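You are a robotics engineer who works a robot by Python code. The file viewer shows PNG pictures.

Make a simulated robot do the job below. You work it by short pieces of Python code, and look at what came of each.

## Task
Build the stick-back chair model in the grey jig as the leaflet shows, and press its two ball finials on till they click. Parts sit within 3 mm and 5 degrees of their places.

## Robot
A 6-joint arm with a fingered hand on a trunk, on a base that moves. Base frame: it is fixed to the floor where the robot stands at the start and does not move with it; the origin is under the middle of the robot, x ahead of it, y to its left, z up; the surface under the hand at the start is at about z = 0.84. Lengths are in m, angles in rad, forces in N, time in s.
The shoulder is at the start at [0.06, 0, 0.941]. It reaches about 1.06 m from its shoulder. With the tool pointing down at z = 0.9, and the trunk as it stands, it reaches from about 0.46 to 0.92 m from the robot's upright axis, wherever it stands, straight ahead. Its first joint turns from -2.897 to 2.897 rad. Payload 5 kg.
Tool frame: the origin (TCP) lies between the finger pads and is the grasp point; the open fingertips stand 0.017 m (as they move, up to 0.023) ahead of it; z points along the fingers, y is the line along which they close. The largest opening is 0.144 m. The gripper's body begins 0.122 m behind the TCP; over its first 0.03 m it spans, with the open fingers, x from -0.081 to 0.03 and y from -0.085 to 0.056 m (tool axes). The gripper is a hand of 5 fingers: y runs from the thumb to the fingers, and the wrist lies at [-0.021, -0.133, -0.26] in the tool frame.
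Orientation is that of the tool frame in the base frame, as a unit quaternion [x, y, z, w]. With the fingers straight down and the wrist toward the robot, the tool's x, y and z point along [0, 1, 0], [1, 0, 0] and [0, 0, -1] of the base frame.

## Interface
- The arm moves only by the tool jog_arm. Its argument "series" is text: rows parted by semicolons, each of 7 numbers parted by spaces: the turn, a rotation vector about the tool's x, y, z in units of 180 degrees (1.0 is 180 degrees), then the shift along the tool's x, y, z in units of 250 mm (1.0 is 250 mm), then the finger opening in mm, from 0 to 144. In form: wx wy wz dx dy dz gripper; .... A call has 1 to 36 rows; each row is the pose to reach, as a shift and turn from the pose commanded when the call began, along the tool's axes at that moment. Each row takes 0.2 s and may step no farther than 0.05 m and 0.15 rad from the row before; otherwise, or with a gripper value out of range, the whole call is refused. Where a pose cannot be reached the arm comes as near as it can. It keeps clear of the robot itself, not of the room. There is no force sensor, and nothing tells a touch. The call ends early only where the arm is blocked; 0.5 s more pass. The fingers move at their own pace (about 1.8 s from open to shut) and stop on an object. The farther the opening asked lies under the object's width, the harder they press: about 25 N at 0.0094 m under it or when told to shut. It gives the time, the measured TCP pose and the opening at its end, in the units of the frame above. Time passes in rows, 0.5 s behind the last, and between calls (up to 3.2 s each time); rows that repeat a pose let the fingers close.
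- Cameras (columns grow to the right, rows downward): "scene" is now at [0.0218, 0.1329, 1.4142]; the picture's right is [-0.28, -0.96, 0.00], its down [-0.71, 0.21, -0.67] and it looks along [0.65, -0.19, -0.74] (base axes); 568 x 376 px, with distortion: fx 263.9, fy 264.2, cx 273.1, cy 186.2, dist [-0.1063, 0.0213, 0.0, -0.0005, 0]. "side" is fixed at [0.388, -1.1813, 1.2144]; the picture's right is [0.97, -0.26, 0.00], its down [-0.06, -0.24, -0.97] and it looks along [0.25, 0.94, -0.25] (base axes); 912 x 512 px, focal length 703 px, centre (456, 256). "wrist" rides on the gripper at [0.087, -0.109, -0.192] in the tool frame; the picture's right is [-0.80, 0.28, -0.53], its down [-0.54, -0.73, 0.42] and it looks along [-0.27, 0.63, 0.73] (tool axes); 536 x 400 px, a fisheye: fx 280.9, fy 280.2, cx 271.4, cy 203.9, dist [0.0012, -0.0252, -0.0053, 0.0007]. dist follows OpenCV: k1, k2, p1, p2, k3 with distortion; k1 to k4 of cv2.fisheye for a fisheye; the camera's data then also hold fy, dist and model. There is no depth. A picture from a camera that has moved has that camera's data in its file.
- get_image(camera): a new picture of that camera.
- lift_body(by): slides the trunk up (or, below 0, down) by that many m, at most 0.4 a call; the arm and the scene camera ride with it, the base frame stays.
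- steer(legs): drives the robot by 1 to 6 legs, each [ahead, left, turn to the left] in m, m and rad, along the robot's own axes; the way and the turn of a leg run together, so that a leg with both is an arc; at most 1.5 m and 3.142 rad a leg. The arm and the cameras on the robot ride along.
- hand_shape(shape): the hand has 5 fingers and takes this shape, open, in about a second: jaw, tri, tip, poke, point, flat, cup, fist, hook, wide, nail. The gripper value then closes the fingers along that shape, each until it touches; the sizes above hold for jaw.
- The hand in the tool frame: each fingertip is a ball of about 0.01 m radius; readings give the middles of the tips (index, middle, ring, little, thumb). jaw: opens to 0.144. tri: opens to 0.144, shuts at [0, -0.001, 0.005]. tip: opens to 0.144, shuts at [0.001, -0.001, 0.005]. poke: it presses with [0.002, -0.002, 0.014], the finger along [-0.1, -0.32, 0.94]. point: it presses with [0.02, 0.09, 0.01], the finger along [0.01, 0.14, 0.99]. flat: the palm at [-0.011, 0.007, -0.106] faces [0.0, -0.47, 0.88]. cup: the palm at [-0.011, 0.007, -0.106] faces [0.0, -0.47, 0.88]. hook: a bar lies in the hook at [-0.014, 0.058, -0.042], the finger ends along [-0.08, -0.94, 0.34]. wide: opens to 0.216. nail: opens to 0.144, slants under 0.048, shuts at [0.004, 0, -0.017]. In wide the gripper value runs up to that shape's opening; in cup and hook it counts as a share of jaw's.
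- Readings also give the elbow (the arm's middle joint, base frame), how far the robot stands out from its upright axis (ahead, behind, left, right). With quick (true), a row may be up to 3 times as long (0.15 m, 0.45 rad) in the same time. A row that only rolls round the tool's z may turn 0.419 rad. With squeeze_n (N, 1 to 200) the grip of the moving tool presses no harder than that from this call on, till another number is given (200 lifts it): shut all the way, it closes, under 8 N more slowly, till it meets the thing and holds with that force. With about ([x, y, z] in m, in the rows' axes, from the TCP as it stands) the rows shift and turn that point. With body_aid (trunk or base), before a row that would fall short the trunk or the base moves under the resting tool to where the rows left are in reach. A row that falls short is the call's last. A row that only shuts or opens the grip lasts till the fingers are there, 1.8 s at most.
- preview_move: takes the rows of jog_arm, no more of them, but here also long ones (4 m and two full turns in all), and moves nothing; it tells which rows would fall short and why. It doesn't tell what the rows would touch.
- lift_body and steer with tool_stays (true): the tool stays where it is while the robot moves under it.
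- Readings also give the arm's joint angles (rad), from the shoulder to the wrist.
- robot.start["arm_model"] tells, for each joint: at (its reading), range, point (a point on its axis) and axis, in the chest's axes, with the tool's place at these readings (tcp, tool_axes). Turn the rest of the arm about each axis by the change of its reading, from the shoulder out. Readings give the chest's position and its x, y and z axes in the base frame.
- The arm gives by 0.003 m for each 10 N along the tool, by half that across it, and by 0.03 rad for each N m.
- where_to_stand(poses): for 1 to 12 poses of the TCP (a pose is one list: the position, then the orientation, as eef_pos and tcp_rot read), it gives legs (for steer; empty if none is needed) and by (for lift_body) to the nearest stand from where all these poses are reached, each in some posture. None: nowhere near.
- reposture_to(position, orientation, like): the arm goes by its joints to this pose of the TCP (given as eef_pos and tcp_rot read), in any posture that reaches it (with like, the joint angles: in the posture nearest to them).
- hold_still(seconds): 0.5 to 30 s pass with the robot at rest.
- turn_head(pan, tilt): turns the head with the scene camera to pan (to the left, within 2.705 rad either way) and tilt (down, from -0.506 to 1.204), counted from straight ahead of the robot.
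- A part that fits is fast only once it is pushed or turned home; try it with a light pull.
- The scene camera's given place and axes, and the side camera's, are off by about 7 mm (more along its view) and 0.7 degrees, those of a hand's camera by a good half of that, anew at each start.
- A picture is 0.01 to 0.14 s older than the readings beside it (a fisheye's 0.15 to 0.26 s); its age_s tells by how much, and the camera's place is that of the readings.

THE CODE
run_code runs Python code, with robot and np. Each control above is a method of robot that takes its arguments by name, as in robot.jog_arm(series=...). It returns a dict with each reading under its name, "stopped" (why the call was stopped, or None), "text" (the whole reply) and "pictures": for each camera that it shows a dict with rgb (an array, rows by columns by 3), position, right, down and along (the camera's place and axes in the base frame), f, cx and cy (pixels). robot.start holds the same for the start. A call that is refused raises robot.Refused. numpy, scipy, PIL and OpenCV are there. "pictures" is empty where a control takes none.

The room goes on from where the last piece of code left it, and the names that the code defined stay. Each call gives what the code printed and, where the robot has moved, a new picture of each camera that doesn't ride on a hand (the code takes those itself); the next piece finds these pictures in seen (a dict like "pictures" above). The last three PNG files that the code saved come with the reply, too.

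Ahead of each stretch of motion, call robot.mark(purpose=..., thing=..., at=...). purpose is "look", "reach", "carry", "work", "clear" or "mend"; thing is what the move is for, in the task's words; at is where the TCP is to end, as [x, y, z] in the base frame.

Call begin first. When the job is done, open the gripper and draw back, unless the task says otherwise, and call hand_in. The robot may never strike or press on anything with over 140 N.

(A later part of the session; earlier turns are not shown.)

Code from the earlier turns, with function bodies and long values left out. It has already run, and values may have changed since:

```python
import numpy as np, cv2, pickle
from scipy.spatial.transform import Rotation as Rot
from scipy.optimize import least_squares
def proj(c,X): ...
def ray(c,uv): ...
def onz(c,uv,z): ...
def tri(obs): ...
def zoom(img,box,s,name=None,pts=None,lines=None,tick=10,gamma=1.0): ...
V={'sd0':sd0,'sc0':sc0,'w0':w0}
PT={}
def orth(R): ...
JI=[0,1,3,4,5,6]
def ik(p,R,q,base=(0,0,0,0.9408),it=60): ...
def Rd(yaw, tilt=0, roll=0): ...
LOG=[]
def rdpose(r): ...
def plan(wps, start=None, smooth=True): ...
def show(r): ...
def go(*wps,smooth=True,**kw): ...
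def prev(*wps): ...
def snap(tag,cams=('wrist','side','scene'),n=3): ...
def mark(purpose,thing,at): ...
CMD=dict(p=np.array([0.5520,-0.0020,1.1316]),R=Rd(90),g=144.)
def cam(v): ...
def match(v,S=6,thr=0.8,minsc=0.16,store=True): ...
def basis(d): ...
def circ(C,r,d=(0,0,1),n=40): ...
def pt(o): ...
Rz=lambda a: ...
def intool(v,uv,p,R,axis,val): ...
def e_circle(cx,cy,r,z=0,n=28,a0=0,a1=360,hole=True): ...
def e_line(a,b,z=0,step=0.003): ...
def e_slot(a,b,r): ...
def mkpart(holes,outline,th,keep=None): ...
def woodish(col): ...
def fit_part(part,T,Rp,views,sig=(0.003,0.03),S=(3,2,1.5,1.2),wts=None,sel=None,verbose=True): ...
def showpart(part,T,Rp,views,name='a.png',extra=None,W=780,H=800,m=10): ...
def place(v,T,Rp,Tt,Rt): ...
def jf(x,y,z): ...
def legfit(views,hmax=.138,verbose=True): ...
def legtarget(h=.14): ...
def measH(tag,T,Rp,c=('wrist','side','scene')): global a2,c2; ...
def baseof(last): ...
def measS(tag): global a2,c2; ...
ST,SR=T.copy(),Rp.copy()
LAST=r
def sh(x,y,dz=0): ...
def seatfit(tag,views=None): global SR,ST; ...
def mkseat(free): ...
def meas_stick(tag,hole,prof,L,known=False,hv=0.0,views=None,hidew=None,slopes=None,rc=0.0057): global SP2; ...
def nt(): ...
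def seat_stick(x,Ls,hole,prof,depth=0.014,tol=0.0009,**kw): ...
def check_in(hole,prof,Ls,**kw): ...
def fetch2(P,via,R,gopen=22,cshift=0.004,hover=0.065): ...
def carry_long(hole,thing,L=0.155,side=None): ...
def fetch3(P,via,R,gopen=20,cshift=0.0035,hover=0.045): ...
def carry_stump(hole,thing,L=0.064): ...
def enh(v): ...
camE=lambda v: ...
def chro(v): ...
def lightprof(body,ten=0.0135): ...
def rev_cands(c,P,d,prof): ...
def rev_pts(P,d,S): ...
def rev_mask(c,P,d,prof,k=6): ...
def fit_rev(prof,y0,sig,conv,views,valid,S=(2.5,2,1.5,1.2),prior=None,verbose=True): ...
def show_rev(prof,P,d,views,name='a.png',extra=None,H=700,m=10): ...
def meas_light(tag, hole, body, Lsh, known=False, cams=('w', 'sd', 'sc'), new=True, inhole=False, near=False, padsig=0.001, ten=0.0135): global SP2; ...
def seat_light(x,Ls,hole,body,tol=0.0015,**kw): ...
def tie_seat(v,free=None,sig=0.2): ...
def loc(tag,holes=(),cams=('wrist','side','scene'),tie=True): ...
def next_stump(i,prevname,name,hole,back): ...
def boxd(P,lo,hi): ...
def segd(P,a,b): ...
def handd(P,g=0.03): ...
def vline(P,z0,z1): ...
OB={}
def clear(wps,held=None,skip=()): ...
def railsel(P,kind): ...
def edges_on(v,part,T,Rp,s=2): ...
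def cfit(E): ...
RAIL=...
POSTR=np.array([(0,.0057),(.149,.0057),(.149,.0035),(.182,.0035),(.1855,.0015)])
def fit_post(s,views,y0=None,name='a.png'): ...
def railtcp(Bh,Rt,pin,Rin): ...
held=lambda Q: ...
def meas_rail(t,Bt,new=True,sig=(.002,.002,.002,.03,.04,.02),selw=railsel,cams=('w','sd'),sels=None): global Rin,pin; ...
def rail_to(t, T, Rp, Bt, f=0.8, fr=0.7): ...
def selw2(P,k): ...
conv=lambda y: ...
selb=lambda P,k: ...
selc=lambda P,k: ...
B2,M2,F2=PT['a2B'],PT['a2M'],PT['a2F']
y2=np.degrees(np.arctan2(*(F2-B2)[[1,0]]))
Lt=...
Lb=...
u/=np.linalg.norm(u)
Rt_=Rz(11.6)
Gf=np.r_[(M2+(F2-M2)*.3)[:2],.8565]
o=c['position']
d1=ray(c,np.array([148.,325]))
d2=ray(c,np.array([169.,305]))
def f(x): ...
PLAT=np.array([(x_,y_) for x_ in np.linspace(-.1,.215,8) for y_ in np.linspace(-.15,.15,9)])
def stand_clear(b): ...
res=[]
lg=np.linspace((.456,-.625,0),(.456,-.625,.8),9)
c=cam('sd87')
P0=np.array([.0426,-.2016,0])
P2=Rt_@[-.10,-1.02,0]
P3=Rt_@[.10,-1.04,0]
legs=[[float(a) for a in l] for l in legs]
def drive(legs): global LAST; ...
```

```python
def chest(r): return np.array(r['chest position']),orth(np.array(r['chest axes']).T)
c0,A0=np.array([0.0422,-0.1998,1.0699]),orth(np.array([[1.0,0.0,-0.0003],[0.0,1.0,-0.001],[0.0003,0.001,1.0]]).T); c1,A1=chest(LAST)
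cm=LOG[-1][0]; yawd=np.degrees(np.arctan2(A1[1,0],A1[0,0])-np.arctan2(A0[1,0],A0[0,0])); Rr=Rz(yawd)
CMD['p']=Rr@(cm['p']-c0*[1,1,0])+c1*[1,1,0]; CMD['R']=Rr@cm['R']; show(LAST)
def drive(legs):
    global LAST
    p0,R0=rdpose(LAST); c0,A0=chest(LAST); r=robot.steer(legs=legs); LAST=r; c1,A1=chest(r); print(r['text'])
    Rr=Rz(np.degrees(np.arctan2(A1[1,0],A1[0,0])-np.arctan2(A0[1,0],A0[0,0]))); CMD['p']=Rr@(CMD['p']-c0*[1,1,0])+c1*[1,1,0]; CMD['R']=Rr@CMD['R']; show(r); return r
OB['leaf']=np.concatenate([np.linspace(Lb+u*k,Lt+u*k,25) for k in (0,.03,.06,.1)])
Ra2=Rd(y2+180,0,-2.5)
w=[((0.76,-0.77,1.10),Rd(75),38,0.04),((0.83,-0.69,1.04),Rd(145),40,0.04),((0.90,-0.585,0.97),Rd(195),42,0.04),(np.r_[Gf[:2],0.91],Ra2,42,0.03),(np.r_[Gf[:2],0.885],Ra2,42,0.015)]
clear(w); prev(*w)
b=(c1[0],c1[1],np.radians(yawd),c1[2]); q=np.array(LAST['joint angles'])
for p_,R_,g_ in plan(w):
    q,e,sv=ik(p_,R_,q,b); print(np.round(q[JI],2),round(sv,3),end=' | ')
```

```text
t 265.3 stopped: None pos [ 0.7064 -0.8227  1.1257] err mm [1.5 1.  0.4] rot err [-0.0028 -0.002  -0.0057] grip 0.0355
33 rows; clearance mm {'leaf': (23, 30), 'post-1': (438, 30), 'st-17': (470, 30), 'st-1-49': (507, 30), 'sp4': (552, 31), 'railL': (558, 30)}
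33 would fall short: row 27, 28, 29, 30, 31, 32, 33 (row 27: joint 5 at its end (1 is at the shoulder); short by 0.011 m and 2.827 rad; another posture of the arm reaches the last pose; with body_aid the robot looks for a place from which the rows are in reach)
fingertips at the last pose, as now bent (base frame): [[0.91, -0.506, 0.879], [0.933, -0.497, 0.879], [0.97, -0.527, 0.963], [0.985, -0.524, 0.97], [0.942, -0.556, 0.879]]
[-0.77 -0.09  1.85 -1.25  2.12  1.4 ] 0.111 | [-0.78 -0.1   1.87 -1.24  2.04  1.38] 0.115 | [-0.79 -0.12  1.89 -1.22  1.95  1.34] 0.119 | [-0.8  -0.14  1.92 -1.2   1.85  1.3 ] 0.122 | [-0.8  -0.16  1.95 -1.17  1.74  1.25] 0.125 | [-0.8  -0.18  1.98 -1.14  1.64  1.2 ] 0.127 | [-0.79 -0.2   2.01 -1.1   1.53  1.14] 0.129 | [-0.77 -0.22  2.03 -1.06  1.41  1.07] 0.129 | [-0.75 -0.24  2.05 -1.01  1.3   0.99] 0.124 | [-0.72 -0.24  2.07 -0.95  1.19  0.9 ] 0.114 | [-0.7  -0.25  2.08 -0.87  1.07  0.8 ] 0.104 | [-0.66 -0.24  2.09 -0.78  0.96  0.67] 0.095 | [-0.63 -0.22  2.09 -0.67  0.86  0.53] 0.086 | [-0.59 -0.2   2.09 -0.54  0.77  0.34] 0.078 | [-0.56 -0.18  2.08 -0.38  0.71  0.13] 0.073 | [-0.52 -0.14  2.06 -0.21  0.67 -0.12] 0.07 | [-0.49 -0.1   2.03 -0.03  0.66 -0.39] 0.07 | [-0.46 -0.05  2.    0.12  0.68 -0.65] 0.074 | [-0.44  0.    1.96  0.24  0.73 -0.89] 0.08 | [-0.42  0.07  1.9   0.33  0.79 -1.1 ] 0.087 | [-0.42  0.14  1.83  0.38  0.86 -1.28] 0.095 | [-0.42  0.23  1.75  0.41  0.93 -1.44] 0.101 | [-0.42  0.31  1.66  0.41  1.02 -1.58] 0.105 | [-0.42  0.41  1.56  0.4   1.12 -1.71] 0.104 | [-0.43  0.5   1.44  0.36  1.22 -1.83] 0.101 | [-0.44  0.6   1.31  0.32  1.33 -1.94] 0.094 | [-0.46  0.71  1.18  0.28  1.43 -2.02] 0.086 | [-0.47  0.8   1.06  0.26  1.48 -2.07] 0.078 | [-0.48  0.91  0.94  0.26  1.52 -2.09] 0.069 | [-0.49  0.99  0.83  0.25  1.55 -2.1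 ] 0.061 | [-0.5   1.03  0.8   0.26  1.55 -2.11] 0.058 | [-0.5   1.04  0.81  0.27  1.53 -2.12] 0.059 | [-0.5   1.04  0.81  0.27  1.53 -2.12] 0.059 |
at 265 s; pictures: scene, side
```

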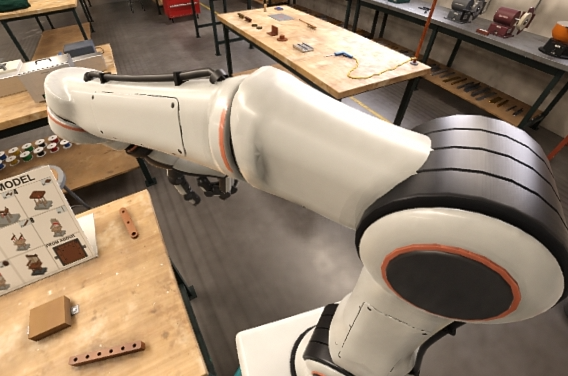

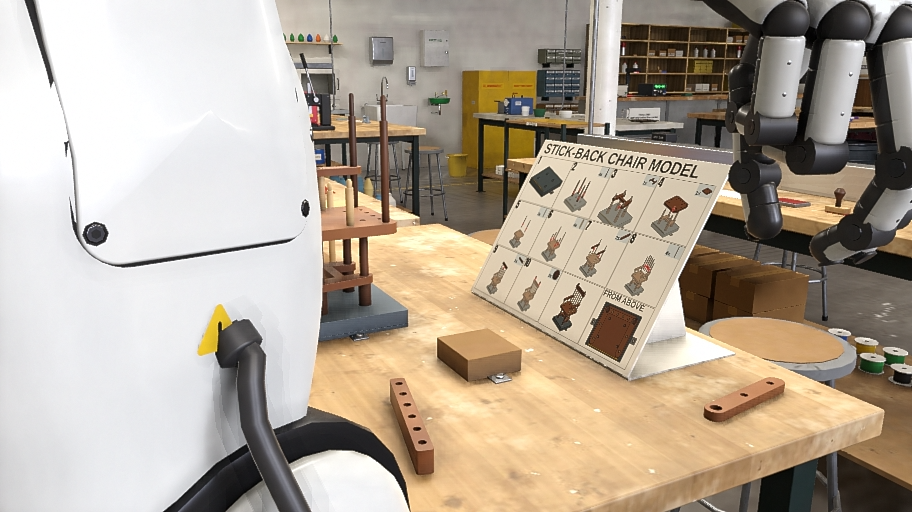

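```python
def rows(path):
    s=[]; wl=np.zeros(3)
    for p,R,g in path:
        w=Rot.from_matrix(CMD['R'].T@R).as_rotvec(); n=np.linalg.norm(w)
        if n>1e-6:
            w2=w*(n-2*np.pi)/n
            if np.linalg.norm(w2-wl)<np.linalg.norm(w-wl): w=w2
        wl=w; d=CMD['R'].T@(p-CMD['p'])/0.25
        s.append(' '.join('%.6f'%v for v in np.r_[w/np.pi,d])+' %.1f'%g)
    return '; '.join(s)
prev(*w)
```

```text
33 every row is in reach
fingertips at the last pose, as now bent (base frame): [[0.91, -0.506, 0.879], [0.933, -0.497, 0.879], [0.97, -0.527, 0.963], [0.985, -0.524, 0.97], [0.942, -0.556, 0.879]]
at 265 s; pictures: scene, side
```

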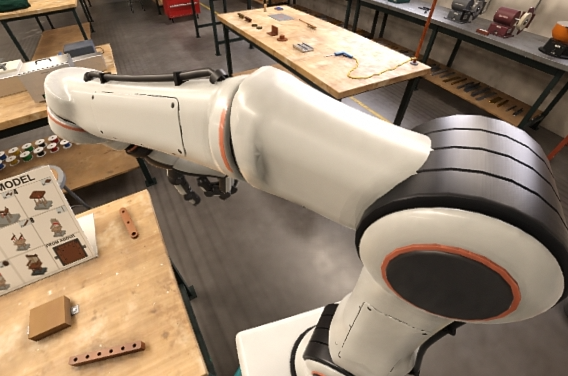

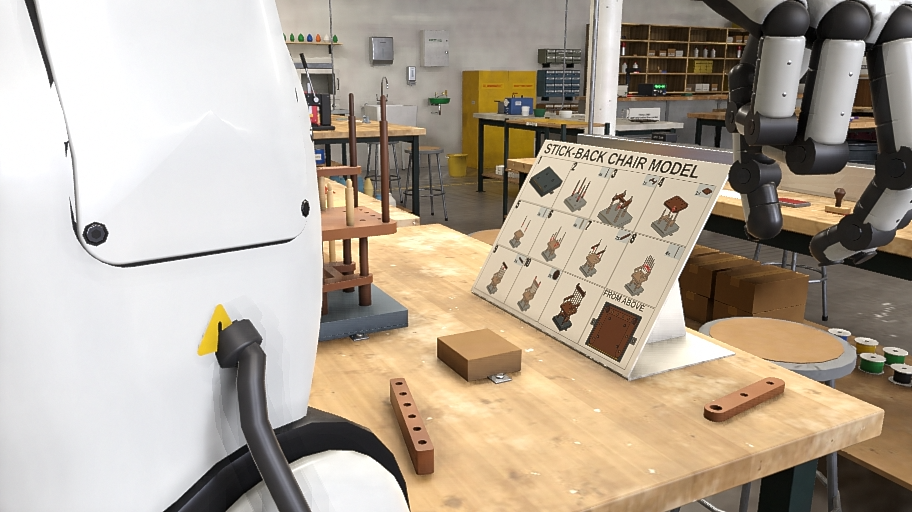

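```python
t=nt(); snap(t,('scene',)); m=match('sc'+t,S=10,store=False)
dd=np.array([onz(cam('sc'+t),m[n][0],.8398)-PT[n] for n in m]); print(len(m),np.median(dd,0)*1000 if len(m) else None)
assert len(m)>=5 and np.abs(np.median(dd,0)).max()<0.006
go(*w)
t=nt(); p,R=loc(t)
T2,Rp2=fit_part(RAIL,M2,Rz(y2+180),['w'+t],sig=(.002,.002,.0003,.001,.001,.02),sel={'w'+t:railsel})
showpart(RAIL,T2,Rp2,['w'+t,'sd'+t],'a.png')
print('rail in tool',R.T@(T2-p),R.T@Rp2[:,0]); print(LAST['fingertips'])
```

```text
30 [ 0.8234 -0.9805  0.0023]
t 272.8 stopped: None pos [ 0.9317 -0.528   0.8823] err mm [ 3.  -2.6 -2.7] rot err [-0.0013  0.0019 -0.0036] grip 0.0403
matches [45, 24] tcp [ 0.9293 -0.528   0.8808] act-cmd [ 0.6 -2.6 -4.2] [-0.0006  0.0042 -0.0058]
part at [ 0.9132 -0.532   0.8517] yaw -159.02 up [ 0.     -0.0001] sd [0.06 0.15 0.24 0.99 1.   1.75] [124] med 0.13
rail in tool [0.0163 0.0007 0.0293] [ 1.     -0.0023  0.004 ]
[[0.0124, 0.0305, 0.0061], [-0.0126, 0.0313, 0.0062], [-0.0362, -0.0102, -0.0789], [-0.0506, -0.0122, -0.0882], [-0.0001, -0.0322, 0.0044]]
at 273 s; pictures: scene, side, a.png
```

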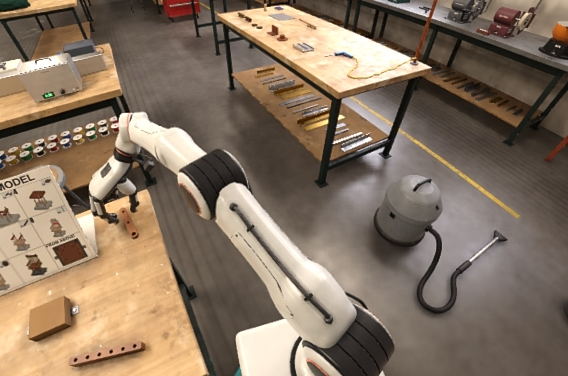

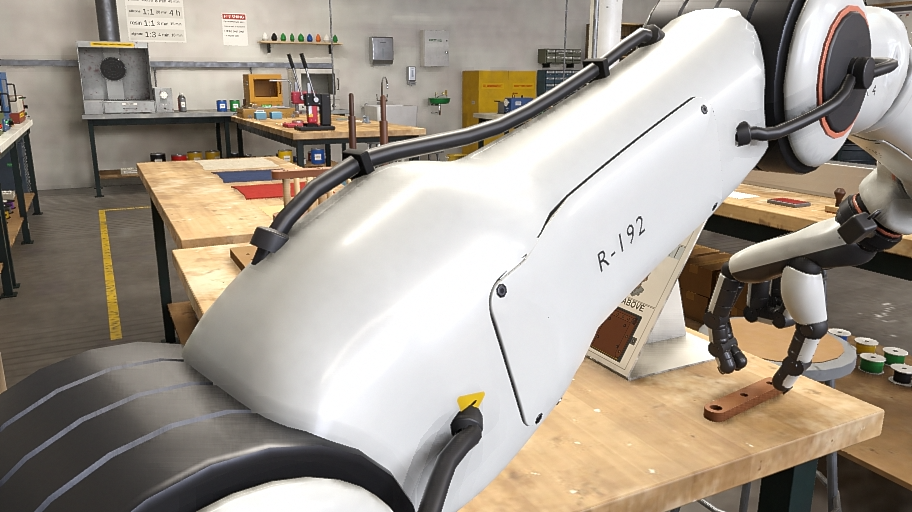

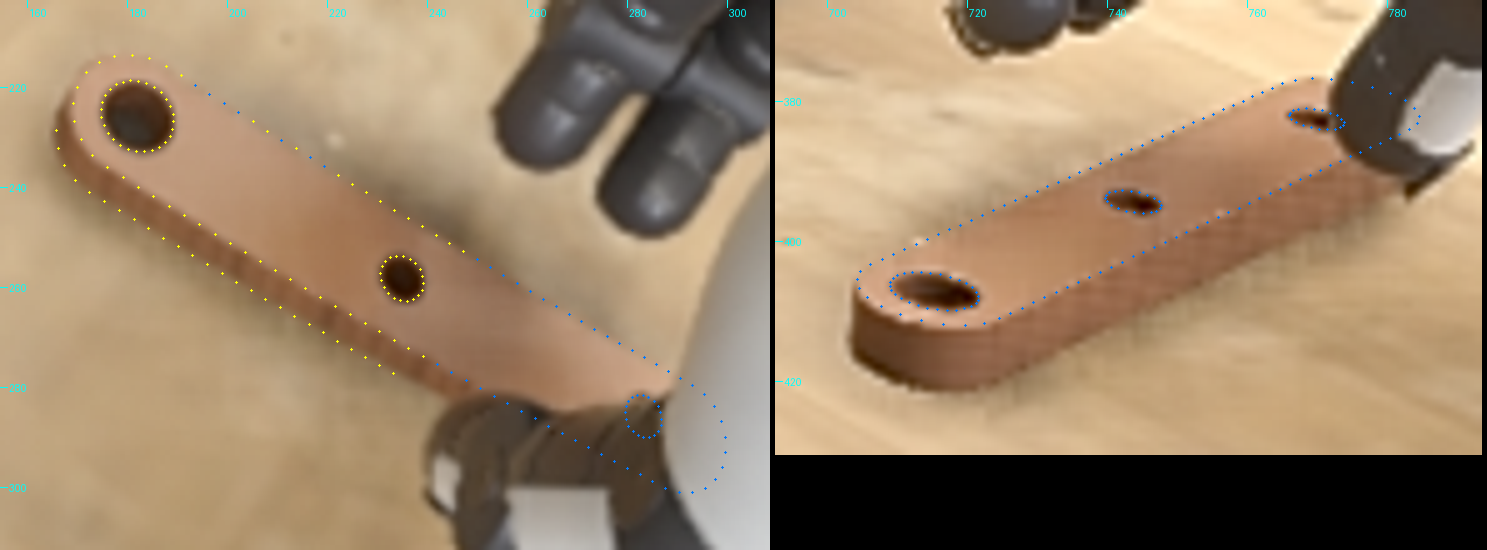

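```python
q=CMD['p'].copy(); e=CMD['R'][:,1]; q[:2]+=e[:2]*0.0003-CMD['R'][:2,0]*0.001; q[2]-=0.0245
go((q+[0,0,0.008],None,36,0.01),(q,None,34,0.004))
t=nt(); p,R=loc(t,cams=('wrist',)); print('rail in tool',R.T@(T2-p)); print(LAST['fingertips'])
```

```text
t 274.2 stopped: None pos [ 0.9325 -0.5271  0.8598] err mm [ 3.  -2.4 -0.7] rot err [-0.0016  0.0038 -0.0036] grip 0.0365
matches [36] tcp [ 0.9295 -0.5275  0.8595] act-cmd [-0.  -2.8 -1. ] [-0.0017  0.0065 -0.0058]
rail in tool [0.0168 0.0013 0.008 ]
[[0.013, 0.0262, 0.0051], [-0.0119, 0.0266, 0.005], [-0.0355, -0.0104, -0.0778], [-0.0521, -0.0117, -0.0864], [-0.0003, -0.0291, 0.0044]]
at 274 s; pictures: scene, side
```

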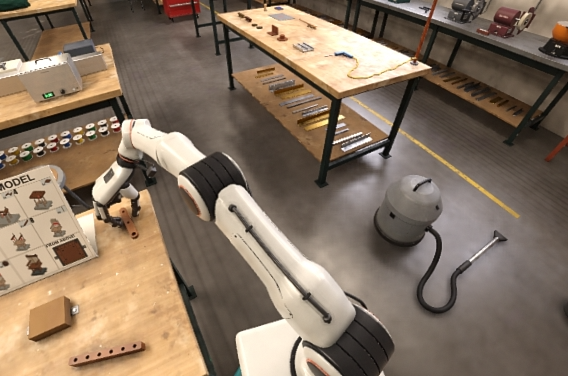

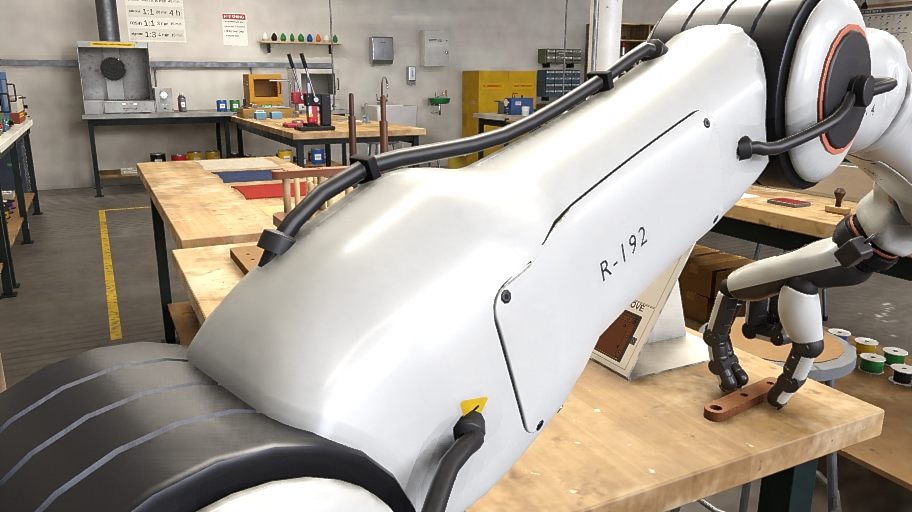

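```python
q=CMD['p']+[0,0,-0.0033]+e*0.001
go((q,None,32,0.002),(None,None,26,0.001),(None,None,0,0.01,2),smooth=False,squeeze_n=12)
t=nt(); p,R=loc(t,cams=('wrist',)); print(LAST['fingertips'])
T,Rp=fit_part(RAIL,T2,Rp2,['w'+t],sig=(.002,.002,.0005,.02,.01,.02),sel={'w'+t:railsel})
print('rail in tool',R.T@(T-p),R.T@Rp); showpart(RAIL,T,Rp,['w'+t],'a.png',W=1100)
```

```text
t 275.9 stopped: None pos [ 0.9319 -0.5261  0.8566] err mm [ 2.8 -2.3 -0.6] rot err [-0.0013  0.0019 -0.0036] grip 0.0259
matches [36] tcp [ 0.9288 -0.5265  0.856 ] act-cmd [-0.3 -2.7 -1.2] [-0.0013  0.0051 -0.0053]
[[0.013, 0.0222, 0.0044], [-0.0132, 0.021, 0.0034], [-0.0361, -0.007, -0.0917], [-0.0528, -0.0079, -0.0992], [0.0013, -0.0195, 0.0032]]
part at [ 0.9128 -0.5304  0.8513] yaw -160.75 up [0.0067 0.0017] sd [0.06 0.19 0.28 7.57 7.59 5.35] [120] med 0.16
rail in tool [0.0164 0.0018 0.0049] [[ 0.9996  0.0285 -0.0016]
 [ 0.0286 -0.9986  0.0434]
 [-0.0003 -0.0435 -0.9991]]
at 276 s; pictures: scene, side, a.png
```

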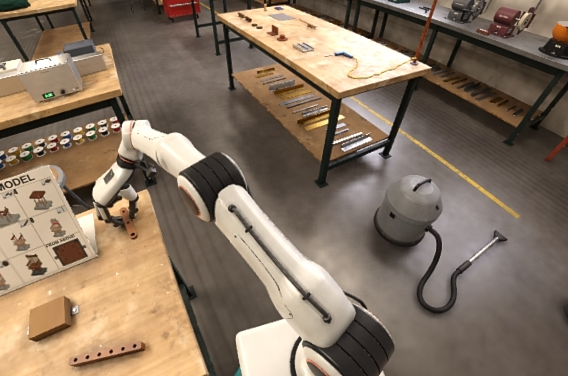

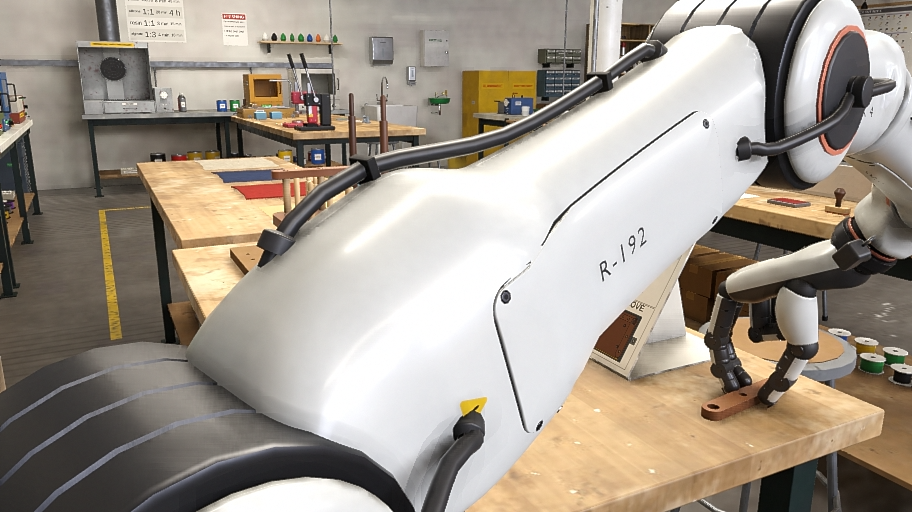

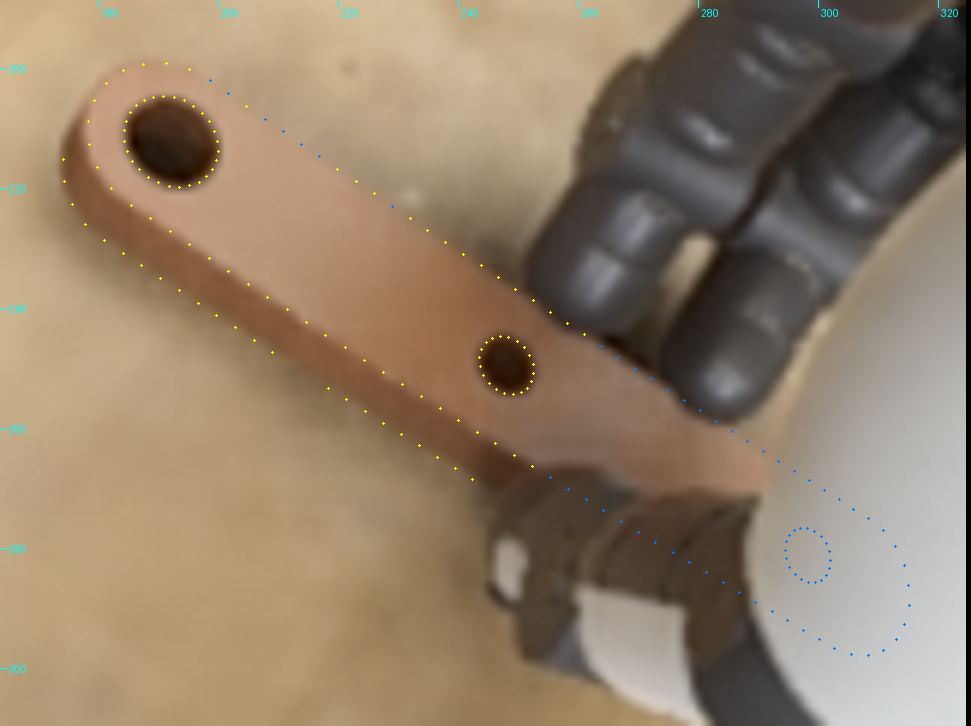

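```python
mark('carry','arm rail',sh(-.0096,-.07,.055+.018))
p0=CMD['p'].copy()
go((p0+[0,0,0.012],None,None,0.006),(p0+[0,-0.005,0.05],None,None,0.016))
pin,Rin=R.T@(T-p),R.T@Rp
t=nt(); p,R=loc(t,cams=('wrist',)); print(LAST['fingertips'])
T,Rp=fit_part(RAIL,p+R@pin,R@Rin,['w'+t],sig=(.002,.002,.001,.05,.03,.02),sel={'w'+t:railsel})
pin,Rin=R.T@(T-p),R.T@Rp
print('rail in tool',pin,Rin); showpart(RAIL,T,Rp,['w'+t],'a.png',W=1100)
bb=np.array([c1[0],c1[1],0]); Rb_=Rz(yawd)
pc=bb+Rb_@[0.425,0.035,1.245]; Rc=Rd(11.95+yawd); print(pc)
w=[((0.90,-0.59,0.99),Rd(190),None,0.03),((0.83,-0.70,1.09),Rd(140),None,0.035),((0.76,-0.84,1.19),Rd(70),None,0.035),(pc,Rc,None,0.035)]
clear(w,held); prev(*w)
```

```text
t 277.7 stopped: None pos [ 0.9321 -0.5308  0.9047] err mm [ 3.  -2.  -2.5] rot err [-0.0013  0.0019 -0.0036] grip 0.0256
matches [55] tcp [ 0.9299 -0.5311  0.9036] act-cmd [ 0.8 -2.3 -3.6] [-0.0013  0.0038 -0.0052]
[[0.013, 0.0222, 0.0044], [-0.0133, 0.0214, 0.0054], [-0.0353, -0.007, -0.0928], [-0.0527, -0.008, -0.1002], [0.0013, -0.0195, 0.0032]]
part at [ 0.9137 -0.5346  0.8978] yaw -161.45 up [-0.016  -0.0159] sd [ 0.06  0.23  0.35  8.23 10.81  7.46] [125] med 0.28
rail in tool [0.0164 0.0022 0.006 ] [[ 0.9989  0.0407  0.0247]
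 [ 0.0398 -0.9986  0.0346]
 [ 0.026  -0.0336 -0.9991]]
[ 0.7185 -0.9602  1.245 ]
31 rows; clearance mm {'leaf': (26, 0), 'hleaf': (103, 0), 'post-1': (440, 0), 'st-17': (473, 0), 'hpost-1': (493, 0), 'st-1-49': (509, 0)}
31 every row is in reach
fingertips at the last pose, as now bent (base frame): [[0.734, -0.979, 1.241], [0.71, -0.983, 1.241], [0.682, -0.959, 1.339], [0.666, -0.961, 1.346], [0.716, -0.941, 1.243]]
at 278 s; pictures: scene, side, a.png
```

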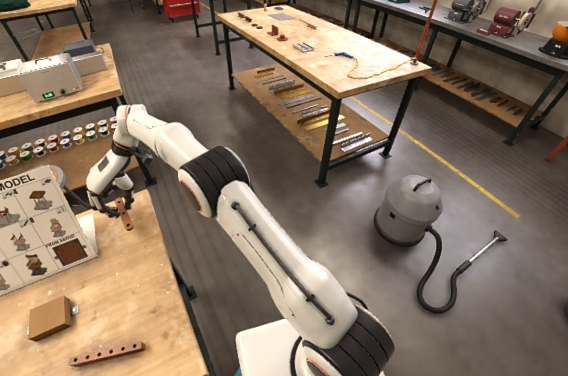

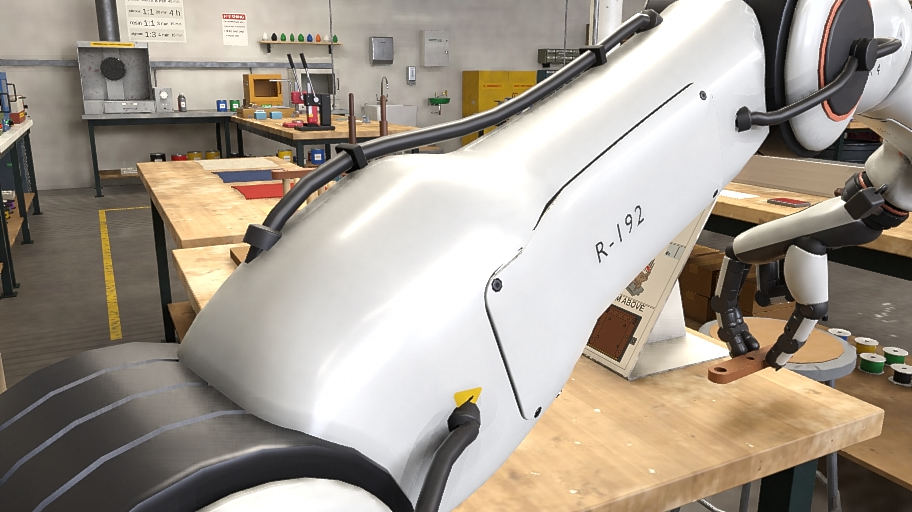

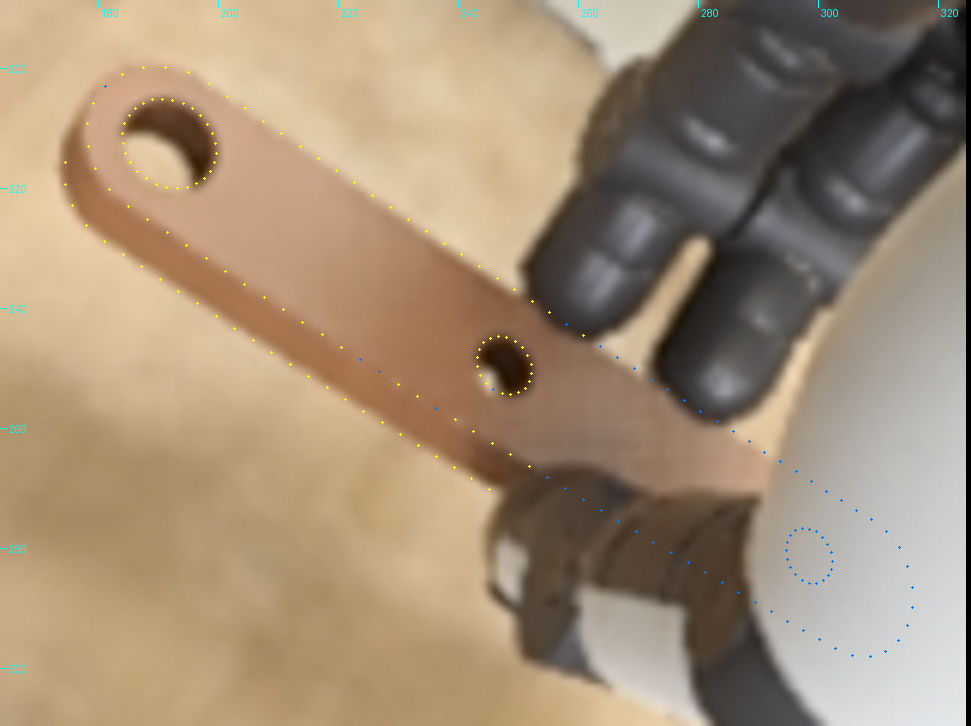

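```python
go(*w)
c1,A1=chest(LAST); hd=np.arctan2(A1[1,0],A1[0,0])
P0n=np.array([.034,-.2016,0]); l1=Rz(np.degrees(hd)).T@(P2-c1*[1,1,0]); l2=P0n-P2
legs=[[round(float(l1[0]),3),round(float(l1[1]),3),round(float(-hd),3)],[round(float(l2[0]),3),round(float(l2[1]),3),0.0]]; print(legs)
assert LAST['grip_width']>0.02
r=drive(legs)
```

```text
t 285.1 stopped: None pos [ 0.7182 -0.96    1.2453] err mm [-0.3  0.2  0.3] rot err [-0.0083  0.0032 -0.0076] grip 0.0252
[[-0.185, -0.036, 0.021], [-0.073, 0.818, 0.0]]
time: 290.8
eef_pos: [0.4661, -0.1704, 1.2442]
tcp_rot: [0.996, 0.091, -0.001, 0.002]
grip_width: 0.0244
shape: tri
fingertips: [[0.0116, 0.0212, 0.0045], [-0.0125, 0.0212, 0.0044], [-0.0358, -0.0063, -0.0927], [-0.0527, -0.008, -0.1002], [0.0006, -0.0195, 0.0029]]
joint angles: [-0.468, -0.243, 0.0, 1.709, -1.473, 2.286, 0.89]
elbow: [0.0555, -0.2191, 1.4234]
trunk travel left (down, up): [-0.48, 0.11]
robot x, y, heading: [0.0424, -0.1969, -0.016]
stands out: [0.505, 0.319, 0.319, 0.319]
chest position: [0.0393, -0.1965, 1.0699]
chest axes: [[0.9998, -0.0189, -0.0003], [0.0189, 0.9998, -0.0005], [0.0003, 0.0005, 1.0]]
head pan, tilt: [-0.281, 0.834]
t 290.8 stopped: None pos [ 0.4661 -0.1704  1.2442] err mm [ 1.  -1.  -0.8] rot err [-0.0042  0.0016 -0.0073] grip 0.0244
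at 291 s; pictures: scene, side
```

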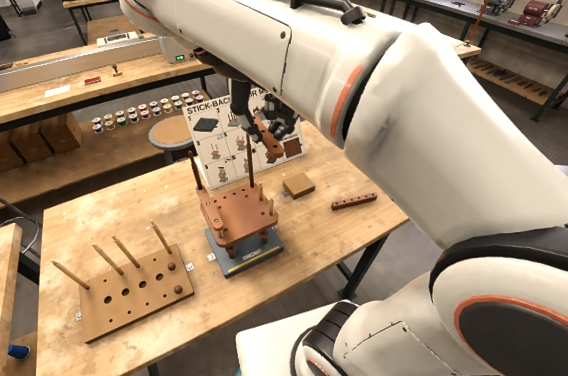

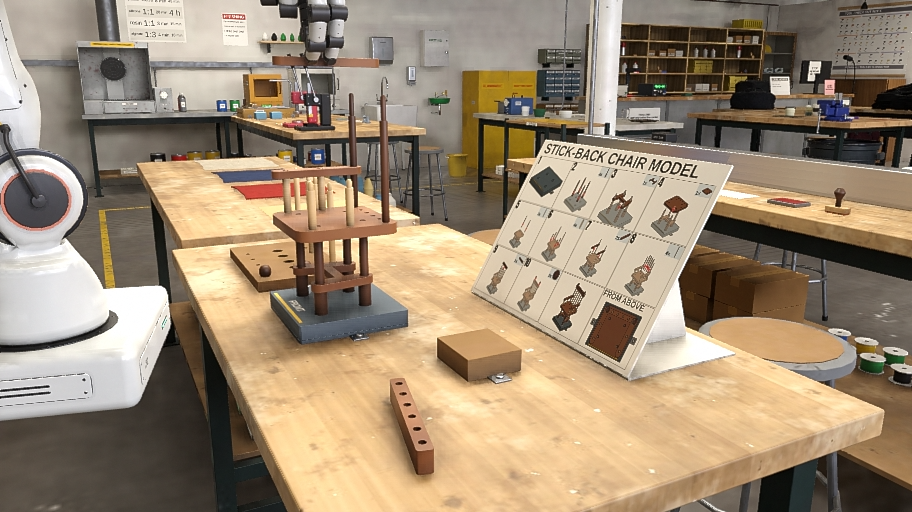

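```python
BtR=np.array([.5572,-.1512,1.187])
t=nt(); T,Rp=meas_rail(t,BtR,sig=(.002,.002,.002,.03,.04,.04))
zoom(V['w'+t]['rgb'],(60,120,330,360),4,'b.png',tick=20)
```

```text
matches [87, 100, 8, 8] tcp [ 0.4652 -0.1709  1.2443] act-cmd [ 0.1 -1.5 -0.7] [-0.0057  0.0017 -0.0077]
part at [ 0.4818 -0.17    1.237 ] yaw 8.52 up [0.0171 0.0138] sd [0.06 0.09 0.11 6.21 1.77 1.86] [129, 32] med 0.25
in tool [0.0165 0.0021 0.0073] big hole bottom - target (chair axes) [-22.05  -6.19  36.89] rot [-0.0106  0.0193 -0.0598]
at 291 s; pictures: a.png, b.png
```

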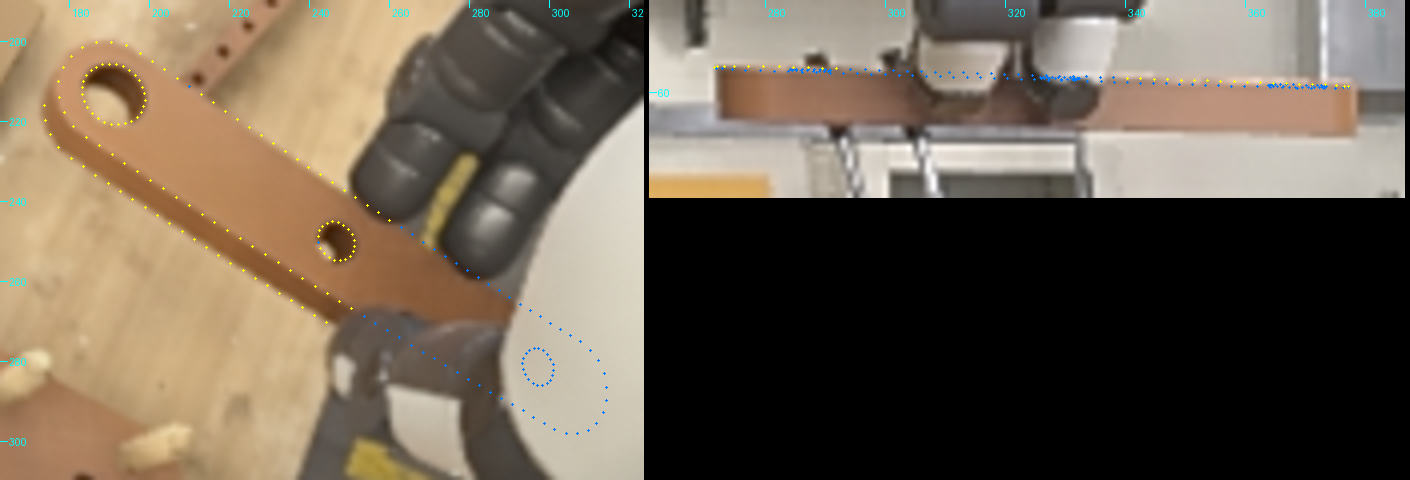

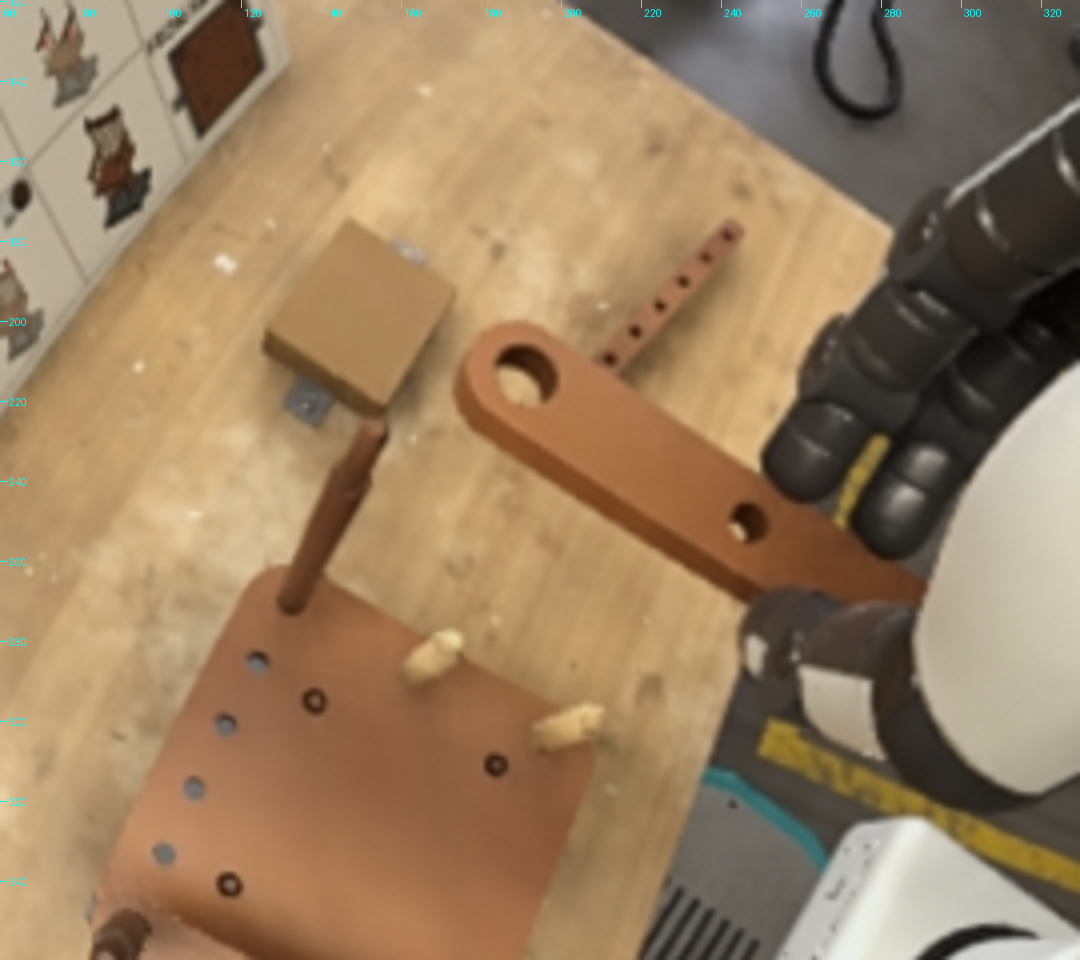

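```python
pn,Rn=rail_to(t,T,Rp,BtR+[0,0,0.007],f=1,fr=0.95)
go((pn+[0,0,0.012],Rn,None,0.012),(pn,None,None,0.006))
t=nt(); T,Rp=meas_rail(t,BtR,sig=(.002,.002,.002,.02,.03,.03))
```

```text
t 292.6 stopped: None pos [ 0.4859 -0.1655  1.2137] err mm [ 0.3 -2.5 -0.1] rot err [ 0.0021 -0.0006 -0.0098] grip 0.0242
matches [82, 98, 8, 8] tcp [ 0.4864 -0.1656  1.2126] act-cmd [ 0.8 -2.6 -1.2] [ 0.0011 -0.0015 -0.0109]
part at [ 0.5031 -0.1638  1.2056] yaw 11.72 up [-0.0006 -0.0014] sd [0.06 0.08 0.1  5.98 1.65 1.77] [121, 41] med 0.20
in tool [0.0165 0.0022 0.0073] big hole bottom - target (chair axes) [ 0.47 -1.37  6.66] rot [ 0.0012 -0.0009 -0.004 ]
at 293 s; pictures: scene, side, a.png
```

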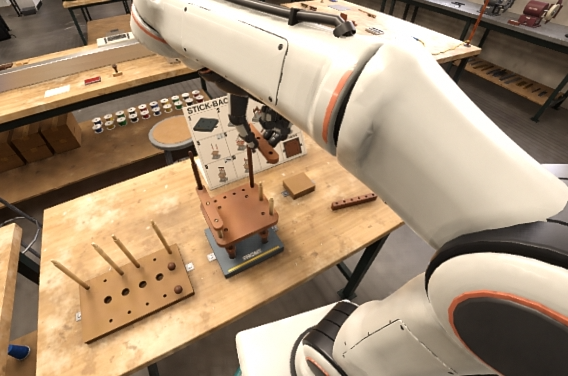

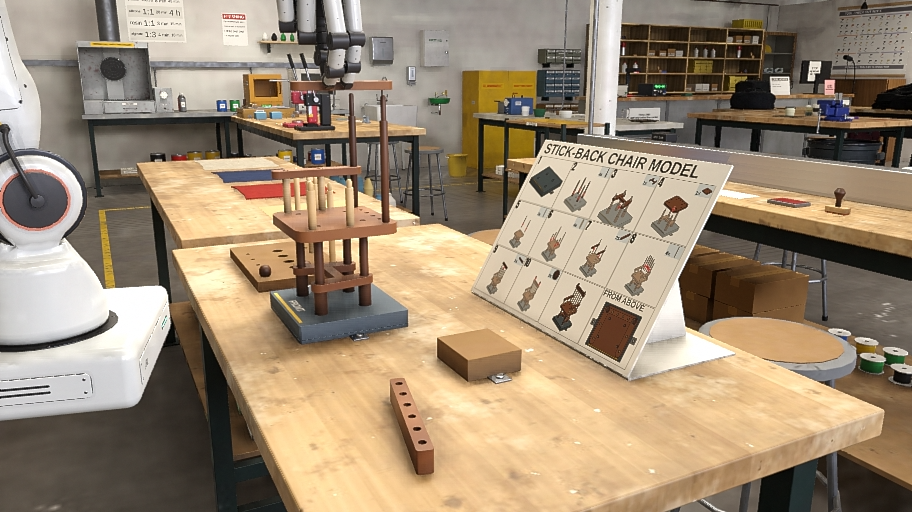

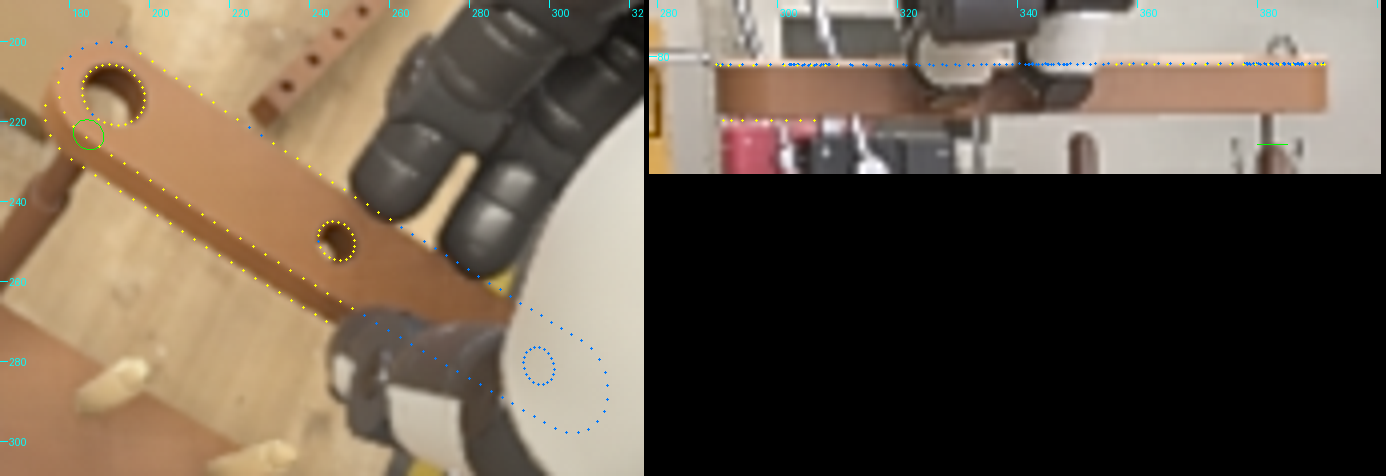

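```python
BsR=np.array([.5572,-.1511,1.1507])
pn,Rn=rail_to(t,T,Rp,BsR+[0,0,0.003],f=0.7,fr=0.3)
go((np.r_[pn[:2],CMD['p'][2]-0.004],Rn,None,0.004,2),(pn+[0,0,0.005],None,None,0.008),(pn,None,None,0.004),smooth=False)
t=nt(); T,Rp=meas_rail(t,BsR,selw=selb,sig=(.002,.002,.001,.015,.02,.02))
def post_here(s,t,hi=(.147,.168)):
    B=sh(.063,.07*s); conv=lambda y:(B+np.r_[y[2:4],y[4]],np.r_[y[:2],1.])
    y,sc=fit_rev(POSTR,[.001,-.004,-.0004,0,0],[.02,.02,.0004,.0004,.001],conv,['w'+t,'sd'+t],lambda v,h,uv:(h>0.002)&(((h<0.125)|(h>.176)) if v[0]=='w' else ((h<hi[0])|(h>hi[1]))),S=(2,1.5,1.2))
    P,d=conv(y); print(y,'shoulder',P+.149*d); show_rev(POSTR,P,d,['w'+t,'sd'+t],'c.png'); return P+.149*d
S_=post_here(-1,t); print(np.round(SR.T@(T+Rp@[.056,0,-.012]-S_)*1000,2))
```

```text
t 294.7 stopped: None pos [ 0.4864 -0.1628  1.1745] err mm [ 1.3 -0.6  0.6] rot err [ 0.0025 -0.0008 -0.011 ] grip 0.0212
matches [78, 96, 8, 8] tcp [ 0.4868 -0.1633  1.1729] act-cmd [ 1.6 -1.1 -1. ] [ 0.0016 -0.0014 -0.0124]
part at [ 0.5032 -0.1609  1.1662] yaw 12.79 up [-0.0549  0.025 ] sd [0.08 0.07 0.07 4.37 1.62 1.76] [109, 63] med 0.25
in tool [0.0164 0.0016 0.007 ] big hole bottom - target (chair axes) [1.66 1.97 6.22] rot [-0.0361 -0.0483  0.0137]
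sd [0.53 1.47 0.05 0.22 0.12] [188, 233] med 0.12
[ 0.0001 -0.0035 -0.0004  0.      0.0002] shoulder [ 0.5571 -0.1513  1.1506]
[1.8  2.19 6.32]
at 295 s; pictures: scene, side, a.png, c.png
```

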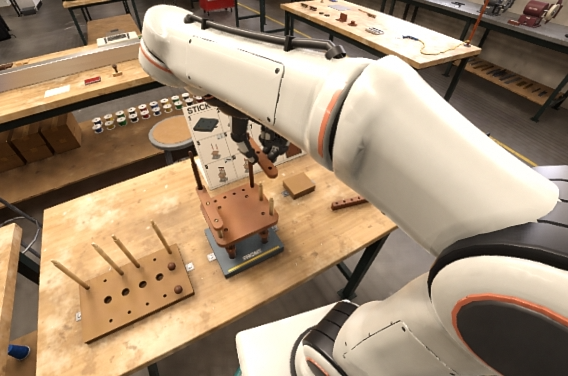

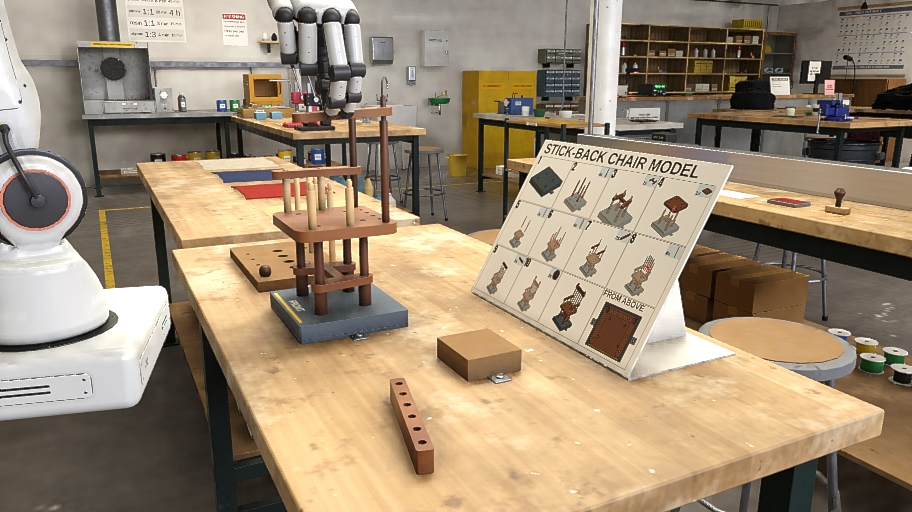

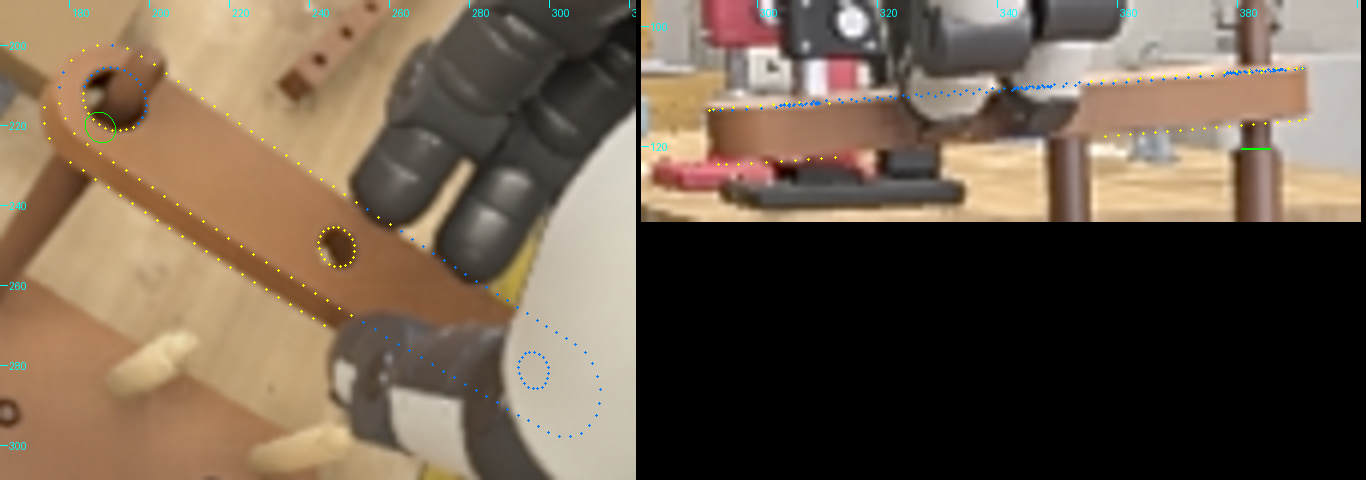

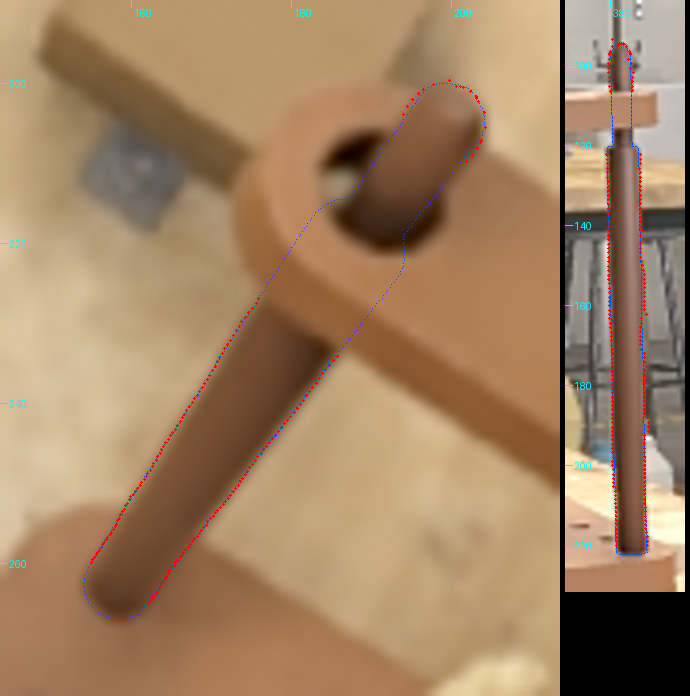

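```python
print(LAST['fingertips'])
BsR=np.array([.55715,-.1512,1.1506])
pn,Rn=rail_to(t,T,Rp,BsR+[0,0,0.003],f=0.8,fr=0.8)
go((pn,Rn,None,0.002,3),smooth=False); print(LAST['fingertips'])
t=nt(); T,Rp=meas_rail(t,BsR,selw=selb,sig=(.002,.002,.001,.015,.02,.02))
```

```text
[[0.0116, 0.0212, 0.0045], [-0.0122, 0.0193, 0.0061], [-0.0358, -0.0063, -0.0927], [-0.0527, -0.008, -0.1002], [0.0006, -0.0195, 0.0029]]
t 295.5 stopped: None pos [ 0.4854 -0.1643  1.1729] err mm [ 0.7 -0.7 -0.5] rot err [ 0.0007  0.0002 -0.0095] grip 0.0206
[[0.0122, 0.0199, 0.0053], [-0.0122, 0.0193, 0.0061], [-0.0358, -0.0063, -0.0927], [-0.0527, -0.008, -0.1002], [0.0003, -0.0193, 0.0036]]
matches [69, 95, 8, 8] tcp [ 0.4864 -0.1649  1.1727] act-cmd [ 1.7 -1.3 -0.7] [-0.0077 -0.0076 -0.005 ]
part at [ 0.5026 -0.163   1.1636] yaw 12.39 up [-0.0025  0.0007] sd [0.08 0.07 0.07 4.34 1.62 1.76] [109, 69] med 0.28
in tool [0.0163 0.0021 0.0088] big hole bottom - target (chair axes) [0.17 0.21 1.16] rot [-0.0012 -0.0023  0.0077]
at 295 s; pictures: scene, side, a.png
```

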